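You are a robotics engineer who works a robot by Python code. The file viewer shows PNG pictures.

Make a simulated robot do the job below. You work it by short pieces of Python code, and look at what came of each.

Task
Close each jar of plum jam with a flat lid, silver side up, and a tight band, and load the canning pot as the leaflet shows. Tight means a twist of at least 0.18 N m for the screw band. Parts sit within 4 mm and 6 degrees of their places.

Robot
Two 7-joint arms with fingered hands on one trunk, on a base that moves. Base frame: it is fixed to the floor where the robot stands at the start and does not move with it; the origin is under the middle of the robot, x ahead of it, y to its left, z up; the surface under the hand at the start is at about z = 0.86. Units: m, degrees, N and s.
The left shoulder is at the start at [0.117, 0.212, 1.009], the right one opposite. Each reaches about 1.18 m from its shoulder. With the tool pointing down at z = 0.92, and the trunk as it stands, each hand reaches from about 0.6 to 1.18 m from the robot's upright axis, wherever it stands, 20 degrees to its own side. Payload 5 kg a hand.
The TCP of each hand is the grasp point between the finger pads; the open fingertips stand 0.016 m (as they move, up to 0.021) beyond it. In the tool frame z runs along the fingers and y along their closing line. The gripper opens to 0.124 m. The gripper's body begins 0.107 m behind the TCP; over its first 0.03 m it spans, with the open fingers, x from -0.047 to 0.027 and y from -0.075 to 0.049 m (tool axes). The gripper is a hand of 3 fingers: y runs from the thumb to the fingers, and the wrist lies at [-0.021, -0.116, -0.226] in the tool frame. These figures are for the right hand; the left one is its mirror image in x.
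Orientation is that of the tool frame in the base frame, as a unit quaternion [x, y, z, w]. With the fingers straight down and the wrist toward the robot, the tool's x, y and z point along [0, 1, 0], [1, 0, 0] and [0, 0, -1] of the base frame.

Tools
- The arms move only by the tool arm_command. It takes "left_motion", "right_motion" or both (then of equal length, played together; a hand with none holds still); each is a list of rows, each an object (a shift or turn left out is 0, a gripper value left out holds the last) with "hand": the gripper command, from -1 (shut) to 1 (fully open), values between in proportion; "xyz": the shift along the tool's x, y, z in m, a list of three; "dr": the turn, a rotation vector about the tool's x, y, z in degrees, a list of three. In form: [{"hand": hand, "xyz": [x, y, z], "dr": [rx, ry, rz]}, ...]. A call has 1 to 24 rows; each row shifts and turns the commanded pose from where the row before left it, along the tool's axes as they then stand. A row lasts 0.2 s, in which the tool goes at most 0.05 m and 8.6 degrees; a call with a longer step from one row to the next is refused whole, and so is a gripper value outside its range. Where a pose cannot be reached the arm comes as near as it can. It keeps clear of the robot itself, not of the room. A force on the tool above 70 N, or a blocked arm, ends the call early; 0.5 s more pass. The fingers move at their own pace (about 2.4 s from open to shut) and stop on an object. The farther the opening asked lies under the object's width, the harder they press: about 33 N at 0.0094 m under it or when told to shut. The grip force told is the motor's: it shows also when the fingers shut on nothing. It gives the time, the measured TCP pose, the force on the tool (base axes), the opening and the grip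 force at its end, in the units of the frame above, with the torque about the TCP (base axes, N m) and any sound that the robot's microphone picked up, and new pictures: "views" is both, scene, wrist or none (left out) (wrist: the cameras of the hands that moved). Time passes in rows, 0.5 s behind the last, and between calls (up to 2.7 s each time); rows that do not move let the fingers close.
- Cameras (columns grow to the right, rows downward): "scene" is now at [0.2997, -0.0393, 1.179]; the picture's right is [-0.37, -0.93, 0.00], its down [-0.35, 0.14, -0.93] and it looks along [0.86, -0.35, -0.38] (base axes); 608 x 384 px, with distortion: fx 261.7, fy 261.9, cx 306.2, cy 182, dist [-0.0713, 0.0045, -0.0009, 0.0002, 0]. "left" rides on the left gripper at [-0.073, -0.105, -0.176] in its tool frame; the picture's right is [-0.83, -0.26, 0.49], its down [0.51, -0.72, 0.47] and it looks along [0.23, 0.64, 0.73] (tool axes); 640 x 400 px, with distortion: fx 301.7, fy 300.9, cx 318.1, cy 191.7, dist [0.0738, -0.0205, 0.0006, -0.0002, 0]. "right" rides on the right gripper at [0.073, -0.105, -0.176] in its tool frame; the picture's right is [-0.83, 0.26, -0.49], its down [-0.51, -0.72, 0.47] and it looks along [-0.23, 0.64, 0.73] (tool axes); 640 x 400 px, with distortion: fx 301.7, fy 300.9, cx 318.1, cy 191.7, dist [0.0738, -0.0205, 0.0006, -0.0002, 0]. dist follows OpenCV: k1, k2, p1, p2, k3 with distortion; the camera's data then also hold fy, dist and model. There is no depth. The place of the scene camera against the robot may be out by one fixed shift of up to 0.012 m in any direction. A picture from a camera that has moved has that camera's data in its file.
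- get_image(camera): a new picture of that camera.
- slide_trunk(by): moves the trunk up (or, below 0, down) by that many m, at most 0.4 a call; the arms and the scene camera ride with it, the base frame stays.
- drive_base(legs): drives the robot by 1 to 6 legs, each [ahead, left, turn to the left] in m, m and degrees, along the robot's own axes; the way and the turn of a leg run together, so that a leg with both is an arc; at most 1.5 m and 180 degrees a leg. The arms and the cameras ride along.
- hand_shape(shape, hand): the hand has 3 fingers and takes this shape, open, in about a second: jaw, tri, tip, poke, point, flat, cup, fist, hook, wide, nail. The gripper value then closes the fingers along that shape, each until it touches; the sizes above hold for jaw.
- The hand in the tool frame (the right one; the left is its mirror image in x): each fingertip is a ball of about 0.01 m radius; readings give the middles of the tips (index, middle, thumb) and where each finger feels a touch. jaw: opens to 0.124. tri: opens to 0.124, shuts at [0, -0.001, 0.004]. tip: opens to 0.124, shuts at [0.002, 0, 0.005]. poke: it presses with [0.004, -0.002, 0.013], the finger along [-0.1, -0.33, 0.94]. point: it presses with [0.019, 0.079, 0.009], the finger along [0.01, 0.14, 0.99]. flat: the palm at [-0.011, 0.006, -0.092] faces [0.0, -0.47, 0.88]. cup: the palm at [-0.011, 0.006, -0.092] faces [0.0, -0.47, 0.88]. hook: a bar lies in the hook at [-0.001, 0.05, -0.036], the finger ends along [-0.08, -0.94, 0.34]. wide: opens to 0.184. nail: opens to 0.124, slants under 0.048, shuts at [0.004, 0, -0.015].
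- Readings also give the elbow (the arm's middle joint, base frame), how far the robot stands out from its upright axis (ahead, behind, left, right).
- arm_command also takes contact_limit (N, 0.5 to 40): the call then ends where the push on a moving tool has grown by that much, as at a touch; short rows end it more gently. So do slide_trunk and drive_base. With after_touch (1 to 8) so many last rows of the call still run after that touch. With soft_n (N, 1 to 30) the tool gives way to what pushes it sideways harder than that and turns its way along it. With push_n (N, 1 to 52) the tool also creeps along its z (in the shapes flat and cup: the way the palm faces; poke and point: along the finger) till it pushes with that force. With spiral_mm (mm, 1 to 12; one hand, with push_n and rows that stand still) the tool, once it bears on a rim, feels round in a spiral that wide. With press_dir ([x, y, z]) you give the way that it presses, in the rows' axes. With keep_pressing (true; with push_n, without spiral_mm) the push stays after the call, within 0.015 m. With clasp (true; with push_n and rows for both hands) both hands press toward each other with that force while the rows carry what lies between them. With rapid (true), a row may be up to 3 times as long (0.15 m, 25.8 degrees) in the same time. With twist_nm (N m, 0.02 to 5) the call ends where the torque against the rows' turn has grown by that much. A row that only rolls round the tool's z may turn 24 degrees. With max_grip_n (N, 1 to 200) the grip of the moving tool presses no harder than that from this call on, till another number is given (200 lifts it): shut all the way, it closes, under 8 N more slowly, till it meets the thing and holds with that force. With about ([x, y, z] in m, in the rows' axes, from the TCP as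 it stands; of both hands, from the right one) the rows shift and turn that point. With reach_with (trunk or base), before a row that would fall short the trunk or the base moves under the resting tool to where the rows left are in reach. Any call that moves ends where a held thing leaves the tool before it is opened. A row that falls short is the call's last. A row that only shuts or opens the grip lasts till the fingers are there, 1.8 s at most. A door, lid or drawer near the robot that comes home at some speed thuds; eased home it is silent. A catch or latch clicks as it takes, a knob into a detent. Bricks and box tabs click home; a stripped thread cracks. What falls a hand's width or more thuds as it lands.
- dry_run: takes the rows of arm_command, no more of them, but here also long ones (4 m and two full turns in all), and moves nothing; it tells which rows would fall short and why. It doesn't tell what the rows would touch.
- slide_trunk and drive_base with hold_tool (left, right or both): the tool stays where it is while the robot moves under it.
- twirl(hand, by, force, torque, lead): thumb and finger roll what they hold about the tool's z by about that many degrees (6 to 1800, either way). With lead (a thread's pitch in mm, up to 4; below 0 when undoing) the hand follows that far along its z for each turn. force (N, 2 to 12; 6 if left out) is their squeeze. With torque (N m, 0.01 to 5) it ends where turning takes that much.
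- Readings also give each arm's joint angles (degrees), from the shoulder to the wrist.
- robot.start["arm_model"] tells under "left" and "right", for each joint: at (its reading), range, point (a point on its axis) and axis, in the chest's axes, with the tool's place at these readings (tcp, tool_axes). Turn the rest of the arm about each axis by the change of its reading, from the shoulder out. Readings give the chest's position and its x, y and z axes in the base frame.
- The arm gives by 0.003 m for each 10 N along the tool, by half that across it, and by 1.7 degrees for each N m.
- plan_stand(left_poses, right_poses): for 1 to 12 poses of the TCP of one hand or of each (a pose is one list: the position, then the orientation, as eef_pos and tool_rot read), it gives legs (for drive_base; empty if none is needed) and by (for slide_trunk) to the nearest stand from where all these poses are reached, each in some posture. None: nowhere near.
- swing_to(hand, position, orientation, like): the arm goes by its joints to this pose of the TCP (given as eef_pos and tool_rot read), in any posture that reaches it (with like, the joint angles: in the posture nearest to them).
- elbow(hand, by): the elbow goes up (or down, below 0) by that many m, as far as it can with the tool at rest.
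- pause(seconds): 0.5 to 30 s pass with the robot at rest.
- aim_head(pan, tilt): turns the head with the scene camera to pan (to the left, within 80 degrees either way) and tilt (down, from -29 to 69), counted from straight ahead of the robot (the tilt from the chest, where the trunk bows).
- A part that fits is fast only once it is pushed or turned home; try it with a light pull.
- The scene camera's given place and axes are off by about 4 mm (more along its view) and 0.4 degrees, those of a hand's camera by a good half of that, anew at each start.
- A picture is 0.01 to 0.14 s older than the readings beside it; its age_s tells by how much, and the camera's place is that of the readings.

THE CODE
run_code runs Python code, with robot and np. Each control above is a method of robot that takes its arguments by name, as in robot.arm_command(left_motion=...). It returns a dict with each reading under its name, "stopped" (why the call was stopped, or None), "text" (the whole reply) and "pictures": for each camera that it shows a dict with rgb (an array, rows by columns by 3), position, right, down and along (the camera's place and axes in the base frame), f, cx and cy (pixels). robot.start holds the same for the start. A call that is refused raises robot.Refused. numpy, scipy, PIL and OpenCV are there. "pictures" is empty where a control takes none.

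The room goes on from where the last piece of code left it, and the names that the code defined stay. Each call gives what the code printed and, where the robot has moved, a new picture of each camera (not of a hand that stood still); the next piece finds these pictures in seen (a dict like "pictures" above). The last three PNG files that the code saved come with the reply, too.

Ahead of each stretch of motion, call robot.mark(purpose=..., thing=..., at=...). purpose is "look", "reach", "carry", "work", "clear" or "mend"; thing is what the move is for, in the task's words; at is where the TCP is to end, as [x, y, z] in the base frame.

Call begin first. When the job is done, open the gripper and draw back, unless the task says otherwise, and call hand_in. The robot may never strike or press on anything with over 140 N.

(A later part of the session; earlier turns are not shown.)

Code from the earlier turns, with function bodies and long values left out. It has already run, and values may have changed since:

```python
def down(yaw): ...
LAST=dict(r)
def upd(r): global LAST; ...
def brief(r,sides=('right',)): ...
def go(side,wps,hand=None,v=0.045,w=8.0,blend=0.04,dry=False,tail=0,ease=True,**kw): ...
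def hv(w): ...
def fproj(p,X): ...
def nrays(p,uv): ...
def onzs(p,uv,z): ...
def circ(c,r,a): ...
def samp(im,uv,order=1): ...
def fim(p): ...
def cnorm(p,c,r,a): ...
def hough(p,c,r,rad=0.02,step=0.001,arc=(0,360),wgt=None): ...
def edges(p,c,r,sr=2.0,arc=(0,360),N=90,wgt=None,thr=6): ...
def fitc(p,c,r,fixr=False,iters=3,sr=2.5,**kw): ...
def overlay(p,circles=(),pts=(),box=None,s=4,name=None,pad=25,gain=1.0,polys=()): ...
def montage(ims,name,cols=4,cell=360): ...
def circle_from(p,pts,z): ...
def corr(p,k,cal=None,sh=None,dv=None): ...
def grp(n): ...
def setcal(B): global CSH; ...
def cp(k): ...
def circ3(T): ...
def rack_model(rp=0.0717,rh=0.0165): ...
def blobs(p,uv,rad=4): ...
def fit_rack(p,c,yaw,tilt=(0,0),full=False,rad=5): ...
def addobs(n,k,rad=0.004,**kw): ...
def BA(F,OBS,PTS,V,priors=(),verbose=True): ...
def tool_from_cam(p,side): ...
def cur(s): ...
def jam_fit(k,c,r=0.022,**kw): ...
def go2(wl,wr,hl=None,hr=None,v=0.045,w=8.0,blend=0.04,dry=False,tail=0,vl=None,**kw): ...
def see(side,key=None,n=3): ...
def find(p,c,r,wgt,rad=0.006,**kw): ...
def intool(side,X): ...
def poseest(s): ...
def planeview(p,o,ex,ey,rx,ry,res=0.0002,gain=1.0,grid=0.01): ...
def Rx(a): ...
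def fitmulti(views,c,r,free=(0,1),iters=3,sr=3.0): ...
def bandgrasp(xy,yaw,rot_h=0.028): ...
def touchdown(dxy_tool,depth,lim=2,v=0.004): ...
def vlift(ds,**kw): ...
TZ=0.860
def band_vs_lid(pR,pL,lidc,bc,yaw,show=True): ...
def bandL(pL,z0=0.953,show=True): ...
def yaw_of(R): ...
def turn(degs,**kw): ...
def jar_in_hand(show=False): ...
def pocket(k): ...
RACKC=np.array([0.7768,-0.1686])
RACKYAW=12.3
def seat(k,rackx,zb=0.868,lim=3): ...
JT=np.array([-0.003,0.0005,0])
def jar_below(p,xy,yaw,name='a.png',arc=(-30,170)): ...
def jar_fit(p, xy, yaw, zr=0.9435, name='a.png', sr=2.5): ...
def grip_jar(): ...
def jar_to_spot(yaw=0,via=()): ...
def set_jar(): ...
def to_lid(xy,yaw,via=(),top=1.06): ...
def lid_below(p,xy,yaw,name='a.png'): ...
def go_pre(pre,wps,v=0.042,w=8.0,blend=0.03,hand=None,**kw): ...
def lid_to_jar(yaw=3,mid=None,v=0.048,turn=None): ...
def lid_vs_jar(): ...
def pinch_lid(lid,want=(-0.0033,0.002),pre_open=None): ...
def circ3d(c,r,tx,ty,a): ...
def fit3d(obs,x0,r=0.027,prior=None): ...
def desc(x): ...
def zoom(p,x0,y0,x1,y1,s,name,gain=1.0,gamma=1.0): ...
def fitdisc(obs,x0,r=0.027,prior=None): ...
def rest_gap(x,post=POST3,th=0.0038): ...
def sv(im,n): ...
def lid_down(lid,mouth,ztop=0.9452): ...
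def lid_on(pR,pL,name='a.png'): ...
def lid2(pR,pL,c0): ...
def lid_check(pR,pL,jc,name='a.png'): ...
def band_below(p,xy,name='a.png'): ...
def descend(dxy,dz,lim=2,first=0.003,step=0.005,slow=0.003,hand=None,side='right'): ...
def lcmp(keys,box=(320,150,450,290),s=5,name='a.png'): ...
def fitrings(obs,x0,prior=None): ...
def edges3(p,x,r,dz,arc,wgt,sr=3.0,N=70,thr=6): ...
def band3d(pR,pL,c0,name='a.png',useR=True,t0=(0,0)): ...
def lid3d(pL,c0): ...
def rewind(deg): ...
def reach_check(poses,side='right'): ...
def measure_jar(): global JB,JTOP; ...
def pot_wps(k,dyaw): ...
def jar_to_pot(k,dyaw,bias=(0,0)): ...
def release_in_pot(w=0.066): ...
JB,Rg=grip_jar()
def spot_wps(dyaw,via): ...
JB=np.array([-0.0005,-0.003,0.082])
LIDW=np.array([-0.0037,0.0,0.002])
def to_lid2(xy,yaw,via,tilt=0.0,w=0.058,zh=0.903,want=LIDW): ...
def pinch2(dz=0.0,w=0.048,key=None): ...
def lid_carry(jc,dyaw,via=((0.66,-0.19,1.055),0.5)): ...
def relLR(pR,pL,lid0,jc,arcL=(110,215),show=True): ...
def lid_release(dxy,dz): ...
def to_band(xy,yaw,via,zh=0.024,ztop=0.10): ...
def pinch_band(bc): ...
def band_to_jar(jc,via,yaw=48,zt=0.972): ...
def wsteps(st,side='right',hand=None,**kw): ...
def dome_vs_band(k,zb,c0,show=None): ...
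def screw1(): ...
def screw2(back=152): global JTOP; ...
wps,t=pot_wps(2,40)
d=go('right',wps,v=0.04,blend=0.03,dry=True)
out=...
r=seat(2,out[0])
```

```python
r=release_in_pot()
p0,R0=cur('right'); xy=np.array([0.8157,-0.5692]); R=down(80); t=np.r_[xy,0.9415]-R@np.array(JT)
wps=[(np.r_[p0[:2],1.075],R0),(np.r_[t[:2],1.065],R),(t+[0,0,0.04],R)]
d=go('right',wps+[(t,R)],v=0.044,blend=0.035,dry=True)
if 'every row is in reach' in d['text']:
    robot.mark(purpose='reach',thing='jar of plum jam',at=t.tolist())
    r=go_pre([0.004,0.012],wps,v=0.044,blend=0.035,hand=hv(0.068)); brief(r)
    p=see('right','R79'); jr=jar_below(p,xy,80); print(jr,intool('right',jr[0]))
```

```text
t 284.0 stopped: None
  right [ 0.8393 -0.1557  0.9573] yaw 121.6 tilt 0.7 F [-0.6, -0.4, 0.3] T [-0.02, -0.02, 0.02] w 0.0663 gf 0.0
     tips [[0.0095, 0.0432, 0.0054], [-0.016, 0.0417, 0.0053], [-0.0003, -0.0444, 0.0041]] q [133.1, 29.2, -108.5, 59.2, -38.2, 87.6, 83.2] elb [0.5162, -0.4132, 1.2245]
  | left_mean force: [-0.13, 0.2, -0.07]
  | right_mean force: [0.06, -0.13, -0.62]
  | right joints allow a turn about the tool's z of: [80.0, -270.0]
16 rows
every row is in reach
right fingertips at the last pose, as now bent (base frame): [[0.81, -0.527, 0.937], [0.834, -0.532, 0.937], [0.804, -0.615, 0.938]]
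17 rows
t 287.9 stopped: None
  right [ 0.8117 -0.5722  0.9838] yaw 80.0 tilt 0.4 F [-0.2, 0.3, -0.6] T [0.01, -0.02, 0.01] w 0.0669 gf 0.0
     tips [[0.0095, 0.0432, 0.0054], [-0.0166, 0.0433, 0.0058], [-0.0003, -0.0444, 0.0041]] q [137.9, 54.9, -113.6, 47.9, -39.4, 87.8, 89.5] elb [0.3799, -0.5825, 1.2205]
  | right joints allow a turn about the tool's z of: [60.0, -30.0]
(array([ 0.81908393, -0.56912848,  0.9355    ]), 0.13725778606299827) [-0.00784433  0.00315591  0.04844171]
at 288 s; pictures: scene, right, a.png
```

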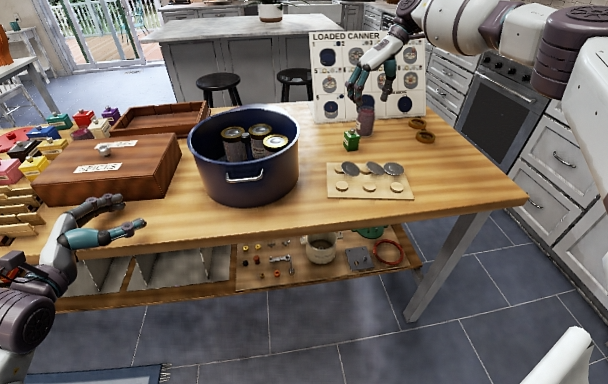

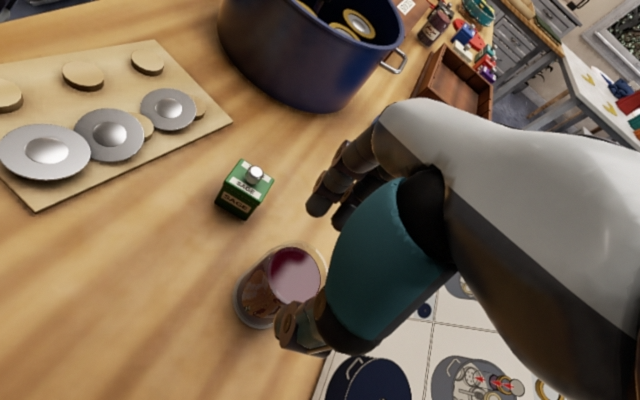

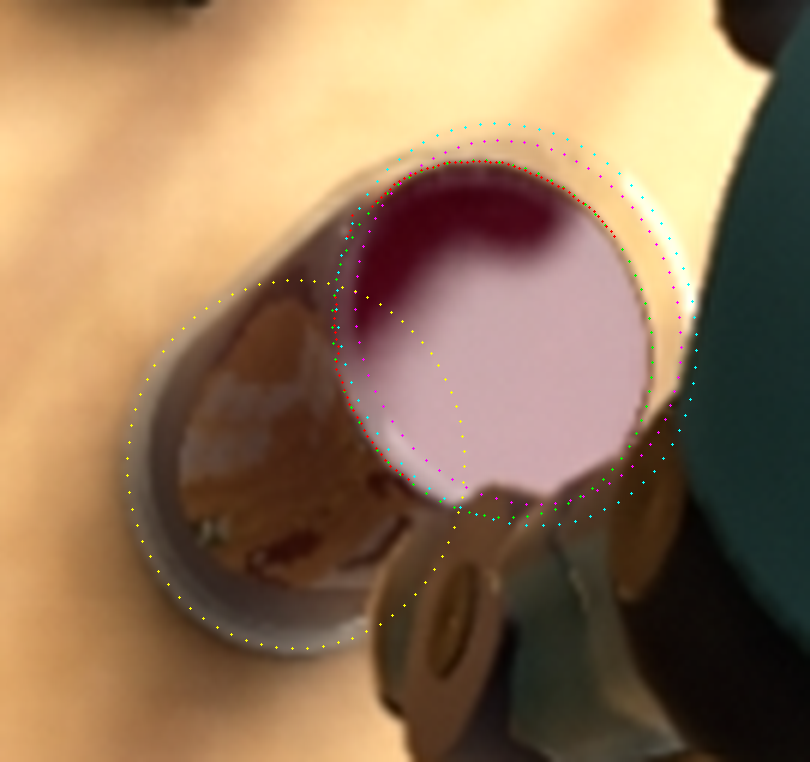

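```python
CMD=t+[0,0,0.04]
xy=np.array([0.8185,-0.5691]); p0,R0=cur('right'); t=np.r_[xy,0.942]-R0@np.array(JT)
d=t-CMD; print(np.round(d,4))
r=wsteps([np.r_[d[:2]*0.5,d[2]*0.15],np.r_[d[:2]*0.5,d[2]*0.25],[0,0,d[2]*0.3],[0,0,d[2]*0.2],[0,0,d[2]*0.1]])
p=see('right','R80'); jf=jar_fit(p,xy,80); print(jf); jt=intool('right',jf[0]); print(jt)
def grip_jar2(c):
    global JB,Rg
    r=upd(robot.arm_command(right_motion=[{'hand':-1}],max_grip_n=12)); brief(r)
    p0,Rg=poseest('right'); T=r['right_touch']
    cc,rr=circ3(np.array(T)); print('touch circle',np.round(cc,4),round(rr,4))
    JB=np.r_[(np.array(cc)+c[:2])/2,p0[2]-TZ+0.001]; print('JB',np.round(JB,4))
if abs(jt[0]+0.003)<0.004 and abs(jt[1])<0.004 and abs(poseest('right')[0][2]-0.942)<0.003: grip_jar2(jt)
```

```text
[ 0.0028  0.0001 -0.0395]
t 289.3 stopped: None
  right [ 0.8134 -0.5687  0.9439] yaw 80.0 tilt 0.4 F [0.1, -0.1, 0.0] T [0.01, 0.01, 0.01] w 0.0669 gf 0.1
     tips [[0.0095, 0.0432, 0.0054], [-0.0166, 0.0433, 0.0058], [-0.0003, -0.0444, 0.0041]] q [134.4, 54.8, -112.9, 47.9, -39.2, 85.3, 87.9] elb [0.3855, -0.5829, 1.199]
  | right joints allow a turn about the tool's z of: [60.0, -40.0]
(array([ 0.81820129, -0.5692179 ,  0.9435    ]), 0.12, 32, 34)
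[-0.00441252  0.00049558  0.00052163]
t 291.0 stopped: None
  right [ 0.813  -0.5686  0.9439] yaw 80.0 tilt 0.4 F [-0.7, 1.1, 0.3] T [0.04, -0.05, -0.02] w 0.0448 gf 11.8
     tips [[0.0091, 0.031, 0.0046], [-0.0153, 0.0321, 0.0049], [-0.0005, -0.035, 0.0036]] q [134.4, 54.9, -112.9, 48.0, -39.2, 85.3, 87.9] elb [0.3855, -0.5829, 1.199]
  | left_mean force: [-0.01, -0.13, -0.11]
  | right_mean force: [0.1, 0.49, -0.19]
  | right_touch: [[0.0066, 0.0248, 0.0049], [-0.0124, 0.0252, 0.0083], [-0.0022, -0.0267, 0.004]]
  | right joints allow a turn about the tool's z of: [60.0, -40.0]
touch circle [-0.0034  0.    ] 0.0267
JB [-0.0039  0.0003  0.085 ]
at 291 s; pictures: scene, right, a.png
```

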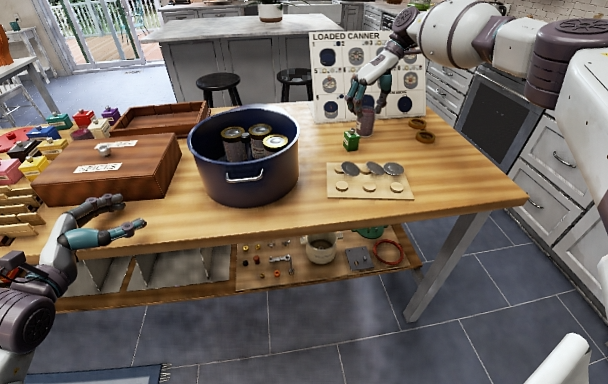

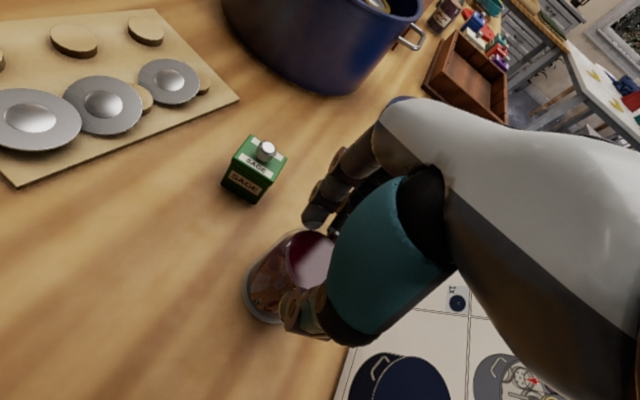

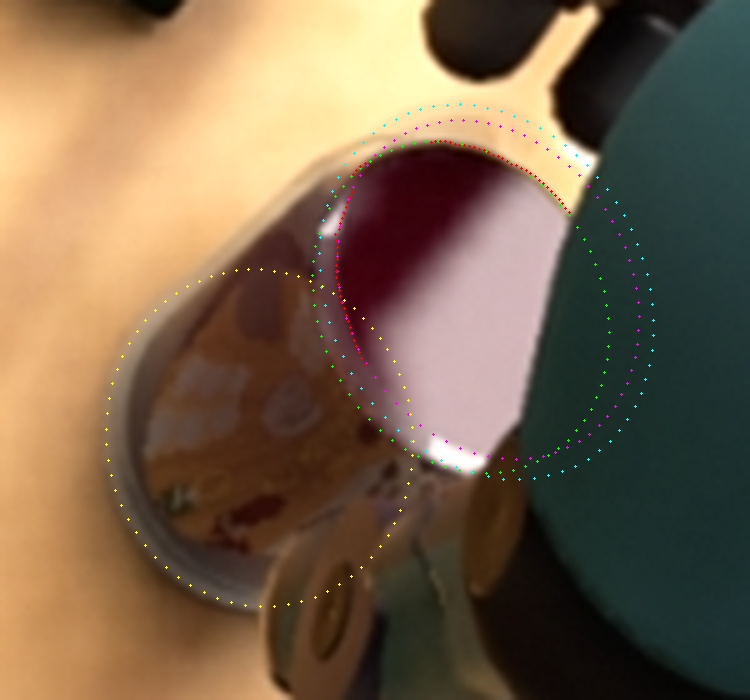

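```python
JW=np.array(LAST['left_eef_pos'][:2])+[-0.0022,0.001]; print('JW',JW)
JB[2]=0.084
wps,t=spot_wps(65,[((0.80,-0.42,1.115),0.1),((0.78,-0.17,1.115),0.5)])
d=go('right',wps,v=0.042,blend=0.03,dry=True)
if 'every row is in reach' in d['text']:
    robot.mark(purpose='carry',thing='jar of plum jam, to the work spot',at=(t-[0,0,0.01]).tolist())
    r=go('right',wps,v=0.042,blend=0.03); brief(r); CMD=t.copy()
    p0,R0=poseest('right'); print('bottom',np.round(p0+R0@JB,4),'cmd-meas',np.round(CMD-p0,4))
```

```text
JW [0.7416 0.1265]
24 rows
every row is in reach
right fingertips at the last pose, as now bent (base frame): [[0.711, 0.133, 0.948], [0.724, 0.153, 0.948], [0.771, 0.102, 0.949]]
t 297.0 stopped: None
  right [0.7425 0.1234 0.952 ] yaw 144.9 tilt 0.5 F [-1.4, -0.2, -3.0] T [0.01, 0.01, 0.01] w 0.0446 gf 12.2
     tips [[0.0093, 0.0295, 0.0053], [-0.0166, 0.0325, 0.0047], [0.0015, -0.035, 0.0032]] q [132.1, 9.6, -104.7, 65.3, -39.1, 84.7, 84.2] elb [0.56, -0.2598, 1.2276]
  | right_touch: [[0.0053, 0.0244, 0.0061], [-0.0131, 0.0247, 0.007], [-0.0016, -0.0264, 0.0027]]
  | right joints allow a turn about the tool's z of: [90.0, -270.0]
bottom [0.7452 0.1258 0.8679] cmd-meas [-0.0031  0.0006  0.0021]
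at 297 s; pictures: scene, right
```

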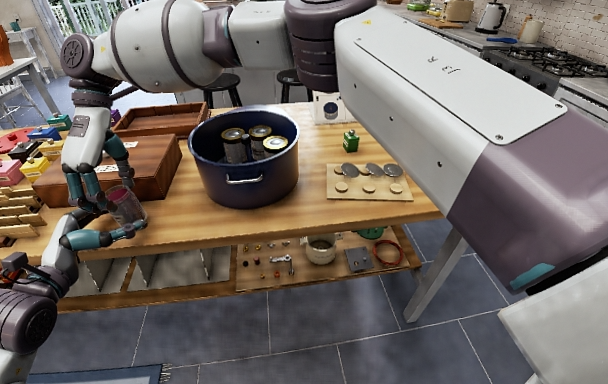

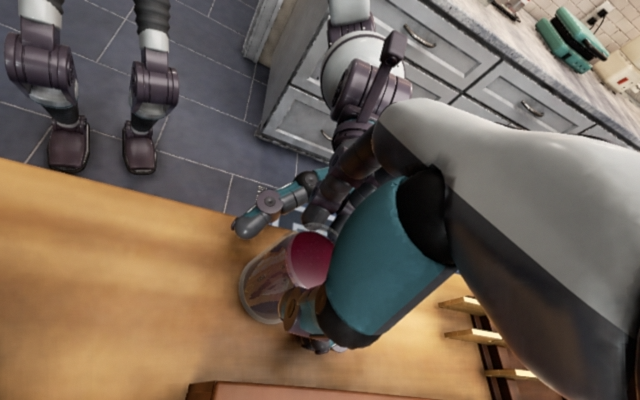

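```python
def set_jar2(res):
    p0,R0=poseest('right'); b=p0+R0@JB
    d=JW-b[:2]-0.7*res[:2]; h=b[2]-TZ+0.7*res[2]
    r=descend(d,h+0.005,lim=3,first=0.002,slow=0.008)
    p0,R0=poseest('right'); b=p0+R0@JB; print('bottom',np.round(b,4))
    if r['stopped'] and abs(b[2]-TZ)<0.004:
        robot.mark(purpose='reach',thing='jar of plum jam, held by the left hand',at=list(map(float,cur('left')[0])))
        r=upd(robot.arm_command(right_motion=[{'hand':hv(0.062)}],left_motion=[{'hand':-1}],max_grip_n=10)); brief(r,('right','left'))
    return r
r=set_jar2(CMD-p0)
pL=see('left','L81'); pR=see('right','R81')
print(jar_fit(pR,JW,145))
```

```text
t 298.3 stopped: stopped in row 4 (right hand): the force on the tool changed by as much as was asked; the commanded pose now lies on the row's line, as far along as the tool got
  right [0.7408 0.1232 0.9443] yaw 144.9 tilt 0.5 F [0.5, -0.9, -1.5] T [0.01, 0.03, -0.02] w 0.0447 gf 12.2
     tips [[0.0093, 0.0295, 0.0053], [-0.0149, 0.0316, 0.0053], [0.0015, -0.035, 0.0032]] q [131.6, 9.8, -104.8, 65.6, -39.4, 84.3, 84.1] elb [0.5591, -0.2596, 1.2261]
  | right_touch: [[0.0049, 0.024, 0.005], [-0.0125, 0.0242, 0.0065], [-0.002, -0.0284, 0.0043]]
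  | right joints allow a turn about the tool's z of: [90.0, -270.0]
  | stopped in row 4 (right hand): the force on the tool changed by as much as was asked; the commanded pose now lies on the row's line, as far along as the tool got
bottom [0.7438 0.1256 0.8607]
t 300.3 stopped: None
  right [0.7408 0.1232 0.9444] yaw 144.9 tilt 0.5 F [0.7, -0.8, 0.2] T [-0.05, -0.01, 0.02] w 0.0625 gf 0.0
     tips [[0.0082, 0.0403, 0.0047], [-0.0159, 0.0413, 0.0053], [0.0001, -0.0426, 0.0042]] q [131.6, 9.8, -104.8, 65.6, -39.4, 84.3, 84.1] elb [0.5591, -0.2596, 1.2261]
  left [0.7436 0.1254 0.8943] yaw 24.4 tilt 76.9 F [0.0, -0.2, 0.2] T [-0.01, 0.0, -0.06] w 0.0524 gf 10.5
     tips [[-0.0089, 0.0347, 0.0054], [0.0151, 0.0356, 0.0047], [0.0006, -0.039, 0.0041]] q [42.2, 38.2, -18.0, 120.7, -148.9, 32.9, -86.7] elb [0.1831, 0.4999, 0.7851]
  | left_mean force: [-0.24, -0.1, 0.17]
  | left_touch: [[-0.0089, 0.0273, 0.0042], [0.0148, 0.0273, 0.005], [0.0001, -0.0302, 0.0032]]
  | right_mean force: [-0.3, -0.41, -0.47]
  | left joints allow a turn about the tool's z of: [140.0, -330.0]
  | right joints allow a turn about the tool's z of: [90.0, -270.0]
(array([0.74294875, 0.12328294, 0.9435    ]), 0.12, 5, 20)
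at 300 s; pictures: scene, right, left, a.png
```

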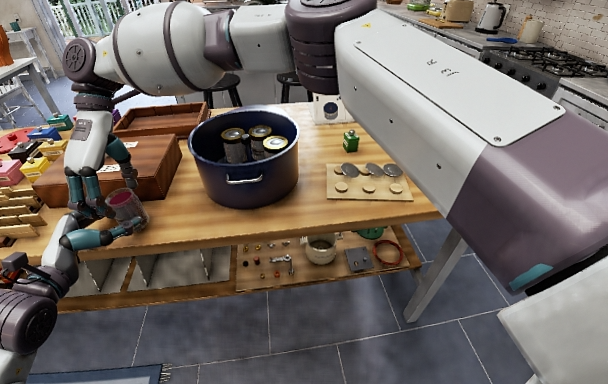

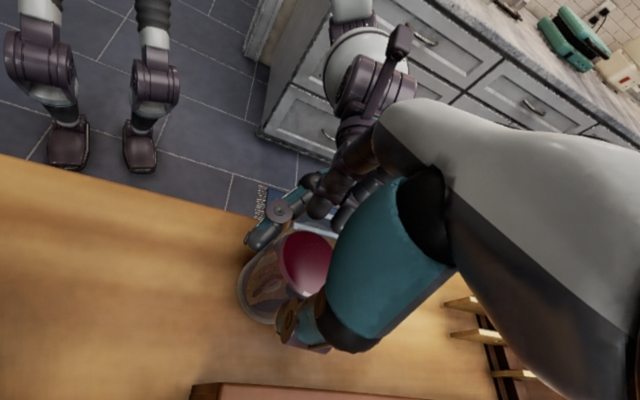

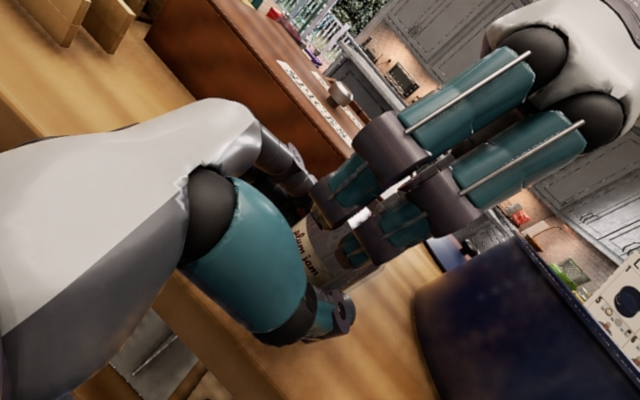

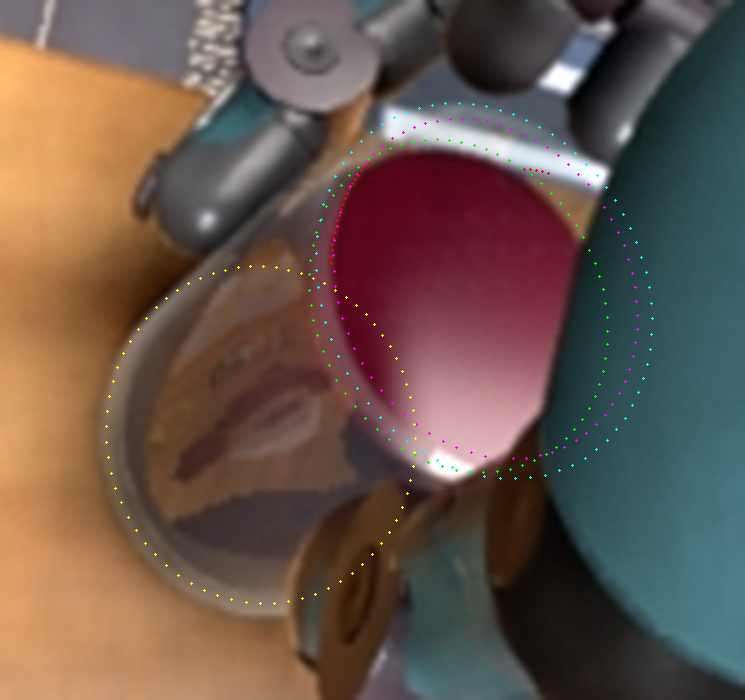

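```python
def edges_abs(p,x,r,arc,sr,N=90,thr=12):
    a=edges3(p,x,r,0,arc,(1,0.3,-1.3),sr,N=N,thr=thr); return a
def lidfit(keys,x0,arc=(0,360),srs=(5,3,2),r=0.027):
    x=np.array(x0,float)
    for sr in srs:
        obs=[(cp(k),edges_abs(cp(k),x,r,arc,sr),r,0) for k in keys]
        obs=[o for o in obs if len(o[1])]
        x,res=fitrings(obs,x)
    print([len(o[1]) for o in obs],round(res,2),desc(x)); return x
def tiltvec(tilt,head):
    h=np.radians(head); t=np.radians(tilt); return np.array([-np.sin(h)*t,np.cos(h)*t])
ks=['R67','R68','R79','R80']
X6=lidfit(ks,[0.612,-0.5019,0.8793,0,0],arc=(90,390))
X4=lidfit(ks,np.r_[0.636,-0.468,0.876,tiltvec(18,-112)],arc=(-60,200))
X2=lidfit(['R63','R64','R79','R80'],np.r_[0.6645,-0.4061,0.876,tiltvec(18.5,-143)])
a=np.linspace(0,2*np.pi,120)
POSTS={1:(0.6203,-0.3499),2:(0.6804,-0.385),3:(0.586,-0.4083),4:(0.6463,-0.4435),5:(0.5517,-0.4667),6:(0.612,-0.5019)}
P=[circ3d(x[:3],0.027,x[3],x[4],a) for x in (X6,X4,X2)]+[circ3d(np.r_[POSTS[i],0.8755],0.015,0,0,a) for i in (2,4)]
sv(overlay(cp('R67'),polys=P,box=(30,160,290,400),s=4),'a.png'); sv(overlay(cp('R79'),polys=P,box=(0,30,240,220),s=5),'b.png')
```

```text
[90, 90, 39, 34] 0.73 ('centre', array([ 0.6082, -0.5046,  0.8782]), 'tilt 2.6 downhill heading 45.1', 'low z 0.8770 high z 0.8794')
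[74, 90, 73, 79] 0.9 ('centre', array([ 0.635 , -0.4651,  0.8755]), 'tilt 16.5 downhill heading -111.5', 'low z 0.8679 high z 0.8832')
[60, 63, 70, 67] 0.76 ('centre', array([ 0.6649, -0.4064,  0.8774]), 'tilt 15.5 downhill heading -136.9', 'low z 0.8702 high z 0.8847')
at 300 s; pictures: a.png, b.png
```

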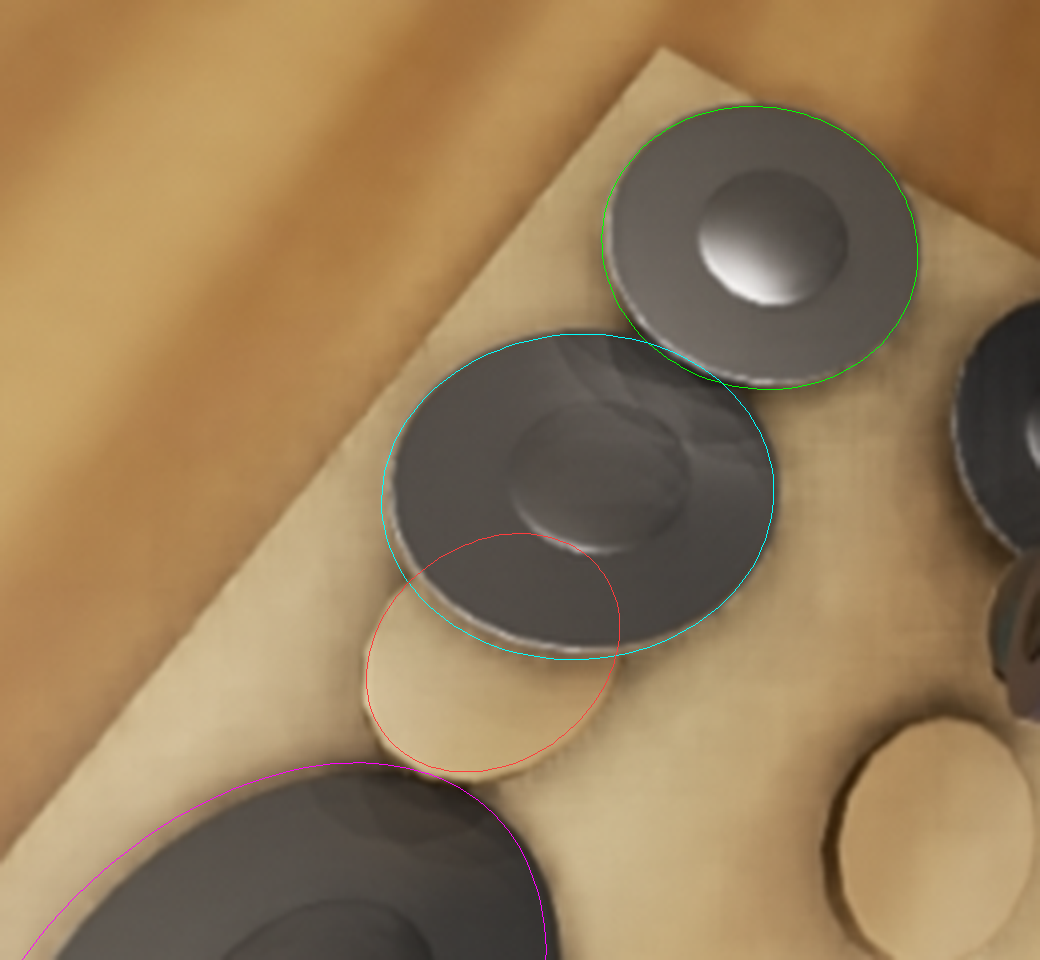

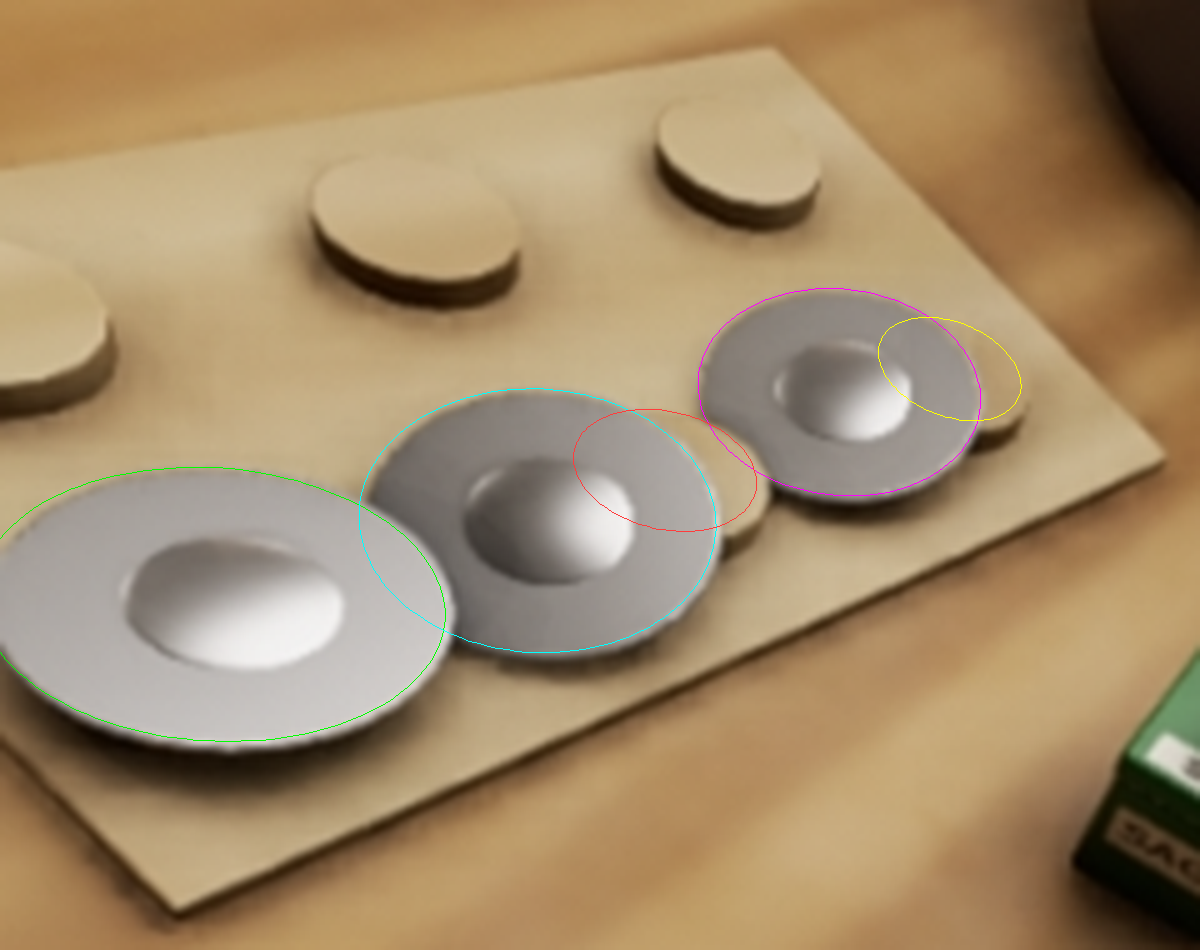

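```python
JW=np.array([0.7436,0.1252])
xy=np.array([0.610,-0.5032])
r=to_lid2(xy,149.7,[((0.66,-0.19,1.05),0.5)],tilt=-0.7)
if r:
    p=see('right','R82'); lid=lid_below(p,xy,149.7); print(intool('right',lid))
    CMD=np.r_[(np.r_[xy,0.8793]-down(149.7)@Rx(-0.7)@LIDW)[:2],0.903]; print('res',np.round(CMD-poseest('right')[0],4))
```

```text
19 rows
every row is in reach
right fingertips at the last pose, as now bent (base frame): [[0.568, -0.492, 0.899], [0.58, -0.472, 0.899], [0.643, -0.527, 0.899]]
t 304.6 stopped: None
  right [ 0.6046 -0.5049  0.9052] yaw 149.7 tilt 1.0 F [-0.8, -0.8, -0.7] T [0.03, 0.0, -0.03] w 0.0575 gf 0.2
     tips [[0.0079, 0.0392, 0.0046], [-0.0155, 0.0375, 0.0053], [0.0007, -0.0408, 0.0042]] q [135.2, 68.2, -111.0, 87.0, -56.4, 106.8, 49.9] elb [0.2896, -0.6387, 1.1933]
  | left_touch: [[-0.0093, 0.0267, 0.005], [0.0155, 0.027, 0.0049], [0.0, -0.0302, 0.0033]]
  | right joints allow a turn about the tool's z of: [120.0, -220.0]
lid [ 0.6097 -0.5049] 0.12 dome [ 0.6094 -0.5048] 0.24
[-0.00149733 -0.0042842   0.02643354]
res [ 0.003  -0.0018 -0.0025]
at 305 s; pictures: scene, right, a.png
```

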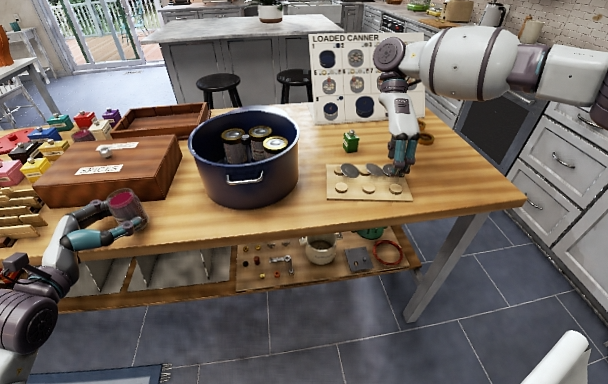

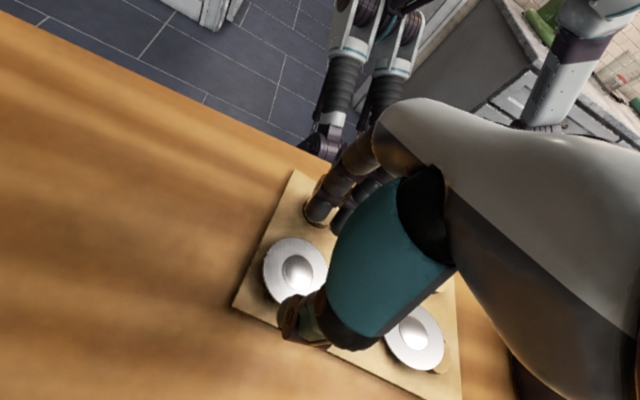

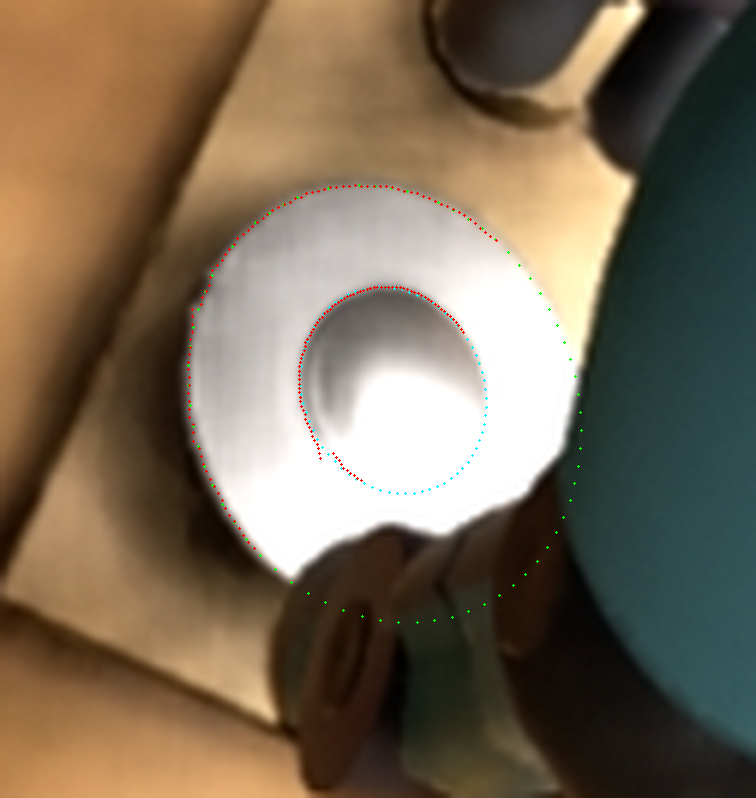

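```python
r=wsteps([[0.0004,-0.002,-0.003],[0.0002,-0.001,-0.005],[0,0,-0.003]])
p=see('right','R83'); lid=lid_below(p,lid[:2],149.7); print(intool('right',lid))
```

```text
t 305.4 stopped: None
  right [ 0.6074 -0.5086  0.8942] yaw 149.7 tilt 1.1 F [0.2, -0.9, 0.4] T [0.01, 0.03, 0.02] w 0.0575 gf 0.2
     tips [[0.0079, 0.0392, 0.0046], [-0.0155, 0.0375, 0.0053], [0.0007, -0.0408, 0.0042]] q [134.1, 68.1, -111.1, 86.2, -56.9, 106.1, 48.9] elb [0.2935, -0.6443, 1.19]
  | left_touch: [[-0.0085, 0.0276, 0.0047], [0.0155, 0.027, 0.0053], [0.0002, -0.03, 0.0034]]
  | right joints allow a turn about the tool's z of: [120.0, -220.0]
lid [ 0.6089 -0.5044] 0.25 dome [ 0.6087 -0.504 ] 0.24
[-0.00414594  0.0003872   0.01538473]
at 305 s; pictures: scene, right, a.png
```

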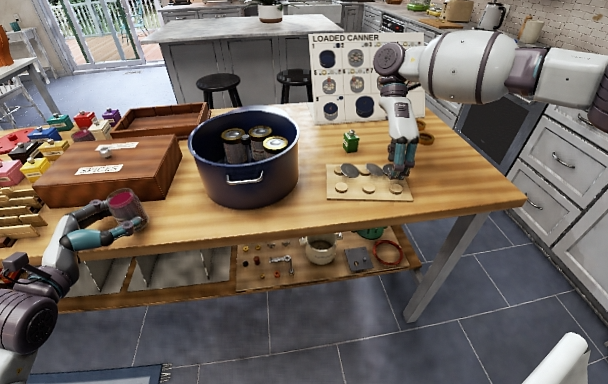

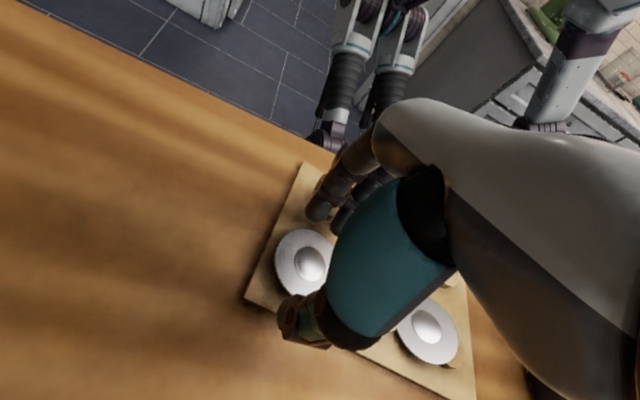

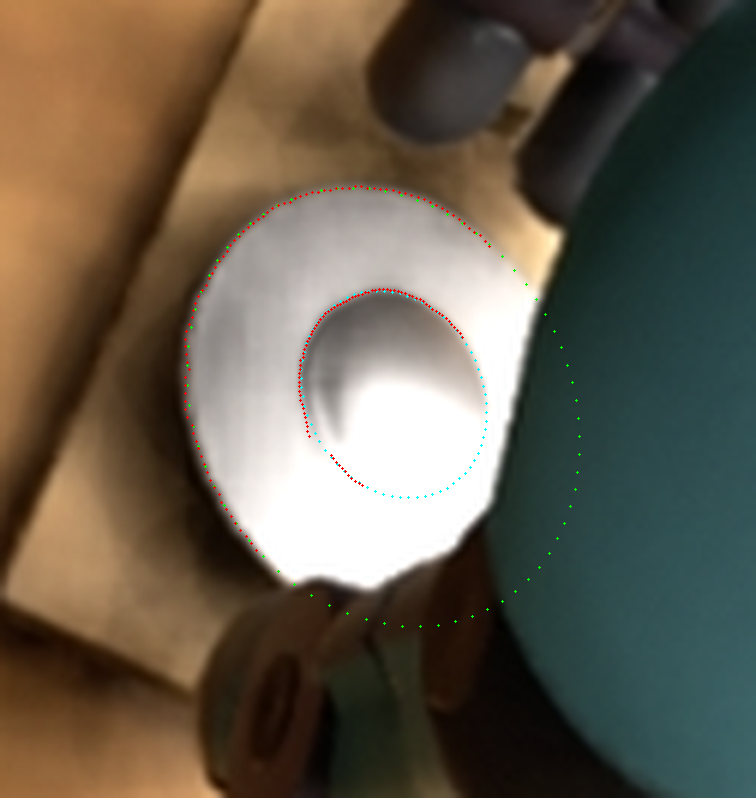

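```python
print(np.round(cur('right')[1][2],4))
r=wsteps([[0,0,-0.004],[0,0,-0.004],[0,0,-0.003],[0,0,-0.002],[0,0,-0.0015],[0,0,-0.001]],contact_limit=1.5)
p=see('right','R84'); lid=lid_below(p,lid[:2],149.7,name='b.png'); lt=intool('right',lid); print(lt)
z=poseest('right')[0][2]
if abs(lt[0]+0.0037)<0.002 and abs(lt[1])<0.002 and z<0.8828:
    r=pinch2(float(np.clip(z-0.8818,-0.0002,0.0006)),key='R85')
```

```text
[ 0.0015  0.0178 -0.9998]
t 307.0 stopped: stopped in row 5 (right hand): the force on the tool changed by as much as was asked; the commanded pose now lies on the row's line, as far along as the tool got
  right [ 0.6063 -0.5076  0.8819] yaw 149.7 tilt 1.1 F [-0.4, -0.1, 0.7] T [0.05, -0.01, -0.02] w 0.0575 gf 0.2
     tips [[0.0089, 0.0381, 0.0051], [-0.0155, 0.0375, 0.0053], [0.0007, -0.0408, 0.0042]] q [133.0, 67.9, -111.0, 86.1, -57.4, 105.2, 48.3] elb [0.2959, -0.6396, 1.1869]
  | left_touch: [[-0.0087, 0.027, 0.0057], [0.016, 0.0272, 0.0045], [0.0004, -0.0301, 0.0033]]
  | right_touch: [-, [-0.0093, 0.0357, 0.0157], -]
  | right joints allow a turn about the tool's z of: [120.0, -220.0]
  | stopped in row 5 (right hand): the force on the tool changed by as much as was asked; the commanded pose now lies on the row's line, as far along as the tool got
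lid [ 0.6076 -0.5046] 0.25 dome [ 0.6074 -0.5044] 0.14
[-0.00365887 -0.00022136  0.00186822]
t 308.6 stopped: None
  right [ 0.6072 -0.5094  0.8818] yaw 149.7 tilt 0.9 F [0.2, 0.5, 1.1] T [0.0, 0.0, 0.02] w 0.0473 gf 0.9
     tips [[0.0101, 0.0345, 0.0048], [-0.0152, 0.034, 0.0043], [-0.0002, -0.0351, 0.0043]] q [133.0, 68.0, -111.0, 86.0, -57.4, 105.3, 48.3] elb [0.2954, -0.6437, 1.1893]
  | left_mean force: [0.69, 0.02, 0.27]
  | left_touch: [[-0.0083, 0.027, 0.005], [0.0157, 0.0265, 0.0046], [0.0003, -0.0303, 0.0018]]
  | right_mean force: [0.1, 0.19, 0.04]
  | right_touch: [[0.0063, 0.0263, 0.0048], [-0.0135, 0.0276, 0.0064], [-0.0014, -0.0265, 0.0038]]
  | right joints allow a turn about the tool's z of: [120.0, -220.0]
at 309 s; pictures: scene, right, b.png, a.png
```

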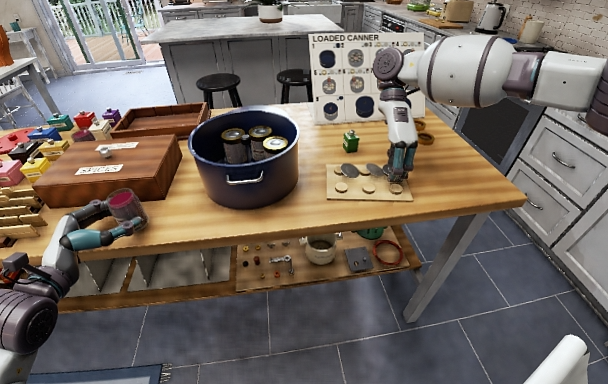

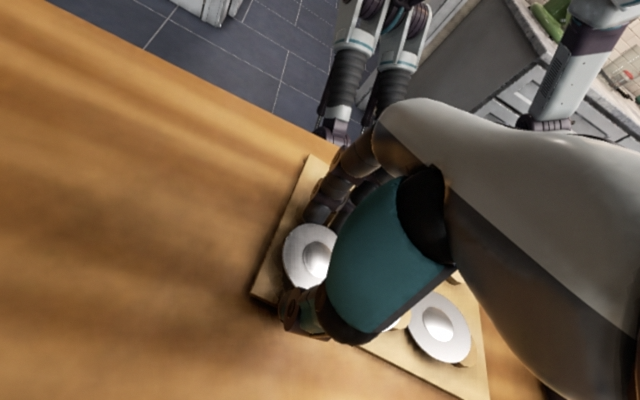

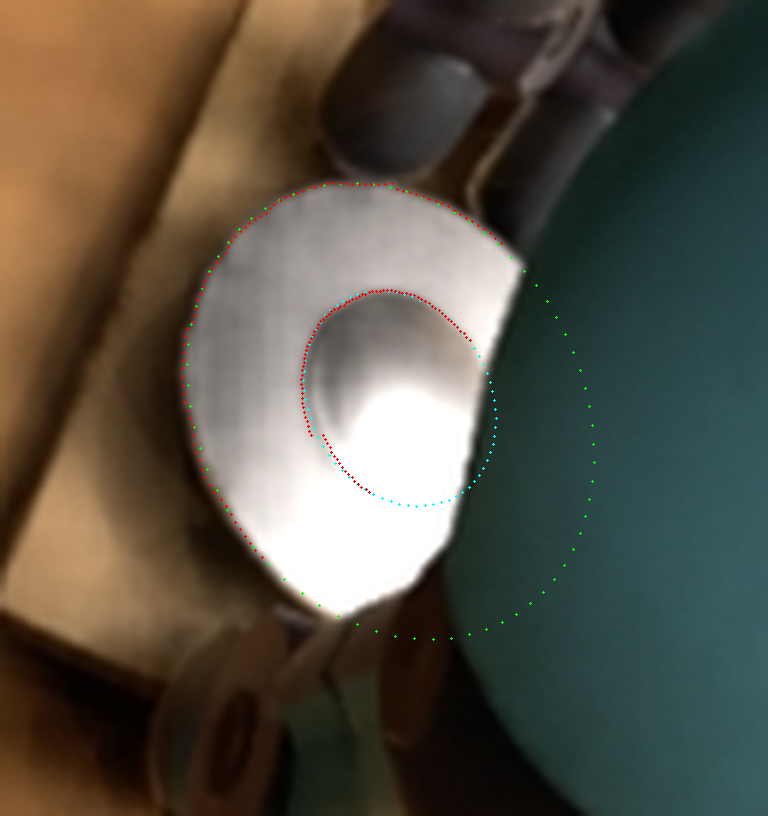

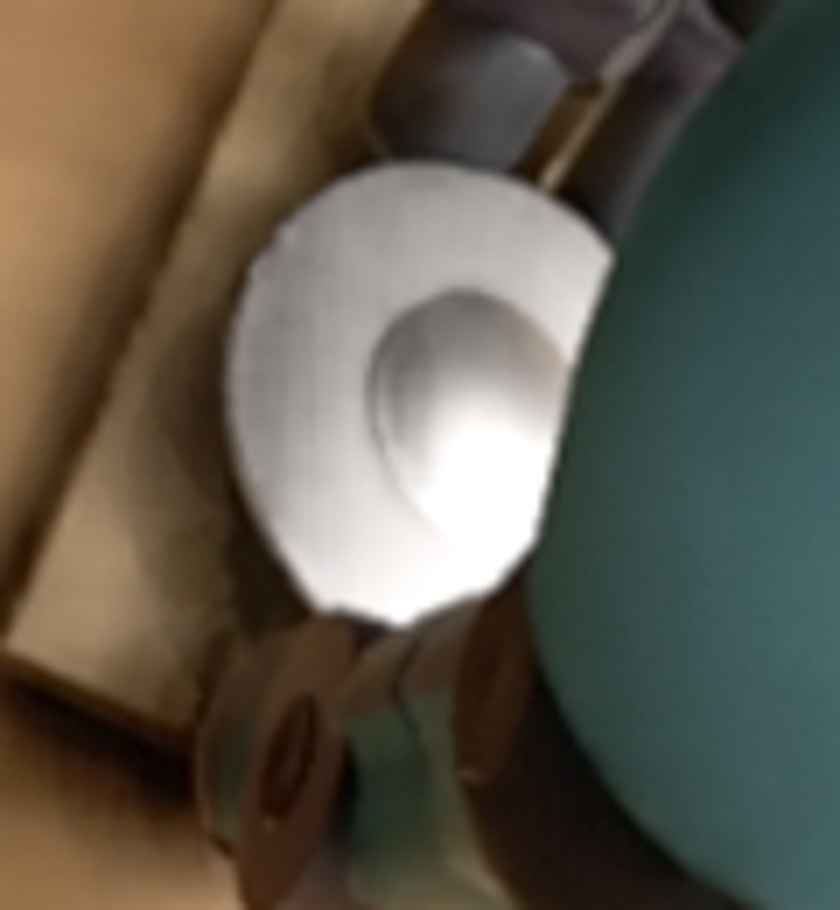

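```python
r=upd(robot.arm_command(right_motion=[{'hand':hv(0.0448),'xyz':[0,0,0]},{'xyz':[0,0,0]}],max_grip_n=2)); brief(r)
robot.mark(purpose='carry',thing='flat lid',at=[0.7436,0.1252,0.95])
T=r['right_touch']
if all(t is not None and not isinstance(t,str) and -0.001<t[2]<0.013 for t in T):
    r=vlift([0.001,0.002,0.005,0.008]); brief(r)
p=see('right','R86'); zoom(p,250,200,370,330,7,'a.png',1.0,0.9)
```

```text
t 309.2 stopped: None
  right [ 0.6072 -0.5094  0.8818] yaw 149.7 tilt 0.9 F [-0.9, 0.2, 0.2] T [-0.02, 0.03, 0.02] w 0.0482 gf 1.9
     tips [[0.0101, 0.0345, 0.0048], [-0.0152, 0.034, 0.0043], [0.0014, -0.0353, 0.0024]] q [133.0, 68.0, -111.0, 86.0, -57.4, 105.3, 48.3] elb [0.2954, -0.6437, 1.1893]
  | left_mean force: [0.47, -0.27, 0.29]
  | left_touch: [[-0.0088, 0.0275, 0.0051], [0.0158, 0.0275, 0.0056], [0.0, -0.029, 0.0028]]
  | right_mean force: [0.02, -0.33, 0.24]
  | right_touch: [[0.0096, 0.0277, 0.0072], [-0.0131, 0.0271, 0.0066], [-0.0013, -0.0256, 0.0027]]
  | right joints allow a turn about the tool's z of: [120.0, -220.0]
t 310.5 stopped: None
  right [ 0.6074 -0.5101  0.8973] yaw 149.7 tilt 0.9 F [-0.3, -0.1, -0.6] T [0.03, -0.01, -0.02] w 0.048 gf 1.8
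     tips [[0.0091, 0.0329, 0.0044], [-0.0152, 0.034, 0.0043], [0.0001, -0.0357, 0.0031]] q [133.8, 68.1, -110.2, 86.0, -57.1, 106.7, 49.0] elb [0.2952, -0.6449, 1.1893]
  | left_touch: [[-0.009, 0.0271, 0.0048], [0.016, 0.0275, 0.0048], [-0.0002, -0.0308, 0.0031]]
  | right_touch: [[0.0068, 0.0253, 0.0034], [-0.0147, 0.0261, 0.0036], [-0.0006, -0.0256, 0.0027]]
  | right joints allow a turn about the tool's z of: [120.0, -220.0]
at 310 s; pictures: scene, right, a.png
```

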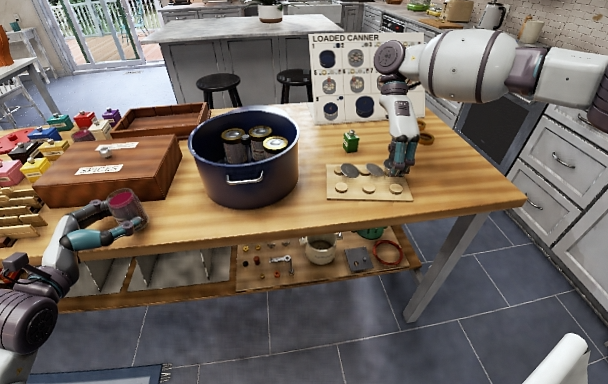

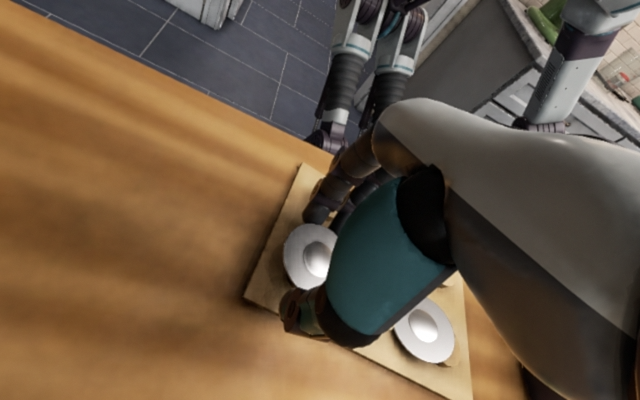

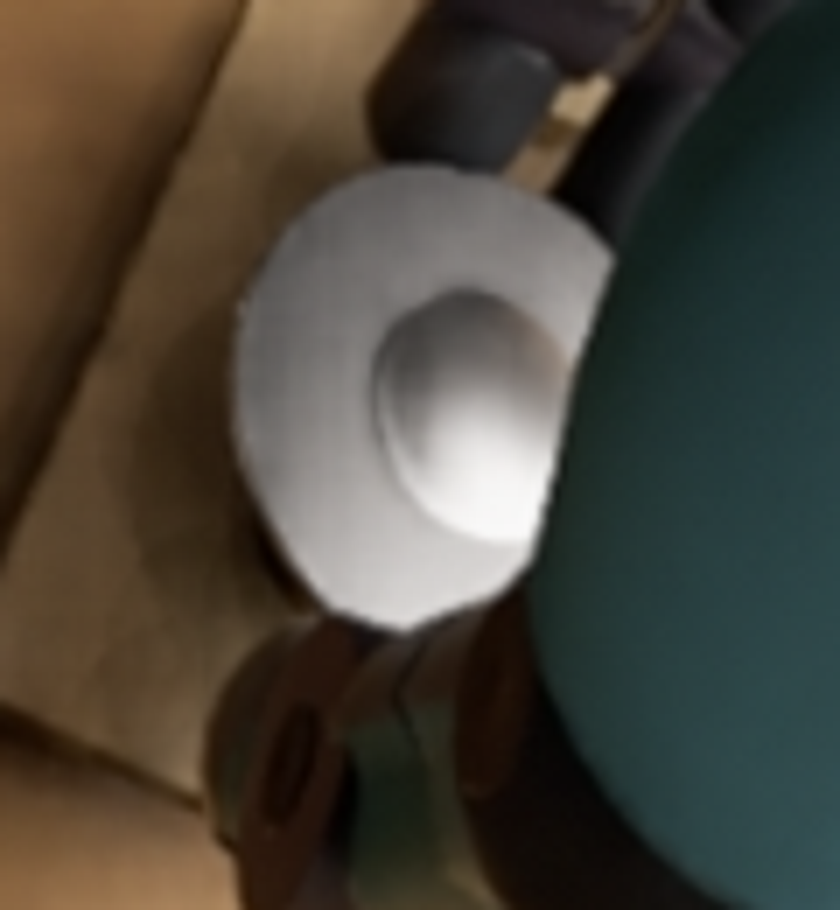

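```python
LIDT=np.array([-0.0042,0.0003,0.0025])
r=lid_carry(JW,115)
p0,R0=poseest('right'); CMD=np.r_[JW,0.972]-R0@LIDT; print('res',np.round(CMD-p0,4))
lid,mouth=lid_vs_jar()
pR=see('right','R87'); pL=see('left','L87')
x,j,eL=relLR(pR,pL,lid,JW)
vR=lid[:2]-pR['position'][:2]; vR/=np.linalg.norm(vR); eR=np.array([-vR[1],vR[0]]); print('eR',np.round(eR,2),'lid-mouth eR',(lid[:2]-mouth[:2])@eR,'eL',(lid[:2]-mouth[:2])@eL)
```

```text
20 rows
every row is in reach
right fingertips at the last pose, as now bent (base frame): [[0.754, 0.092, 0.97], [0.73, 0.093, 0.97], [0.751, 0.16, 0.971]]
t 314.9 stopped: None
  right [0.7488 0.1232 0.9751] yaw -95.3 tilt 0.8 F [-0.4, 0.8, -0.2] T [0.0, -0.03, 0.04] w 0.0475 gf 1.8
     tips [[0.0091, 0.0329, 0.0044], [-0.0152, 0.034, 0.0043], [0.0001, -0.0357, 0.0031]] q [137.8, -3.5, -108.1, 69.7, -79.4, 114.5, -17.5] elb [0.5471, -0.1475, 1.2747]
  | left_touch: [[-0.0087, 0.0272, 0.0052], [0.0162, 0.0273, 0.0053], [0.0009, -0.0313, 0.0032]]
  | right_touch: [[0.0069, 0.0251, 0.0044], [-0.0142, 0.0259, 0.0039], [-0.0003, -0.0256, 0.0024]]
  | right joints allow a turn about the tool's z of: [210.0, -150.0]
res [-0.0009  0.0018 -0.0013]
lid [0.7447 0.1225 0.9739] 0.34 in tool [-0.0038  0.0014  0.0025] | mouth [0.7427 0.1223 0.9442] 0.13 82 | left jam [0.7455 0.1196 0.9363] 0.23
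L lid [0.7446 0.1226 0.9755] 0.42 139 jam [0.7391 0.1261 0.9395] 1.01 lateral lid-jam -0.0001 eL [0.53 0.85]
eR [ 0.77 -0.63] lid-mouth eR 0.0014342535196226744 eL 0.0012107855292488993
at 315 s; pictures: scene, right, a.png, b.png
```

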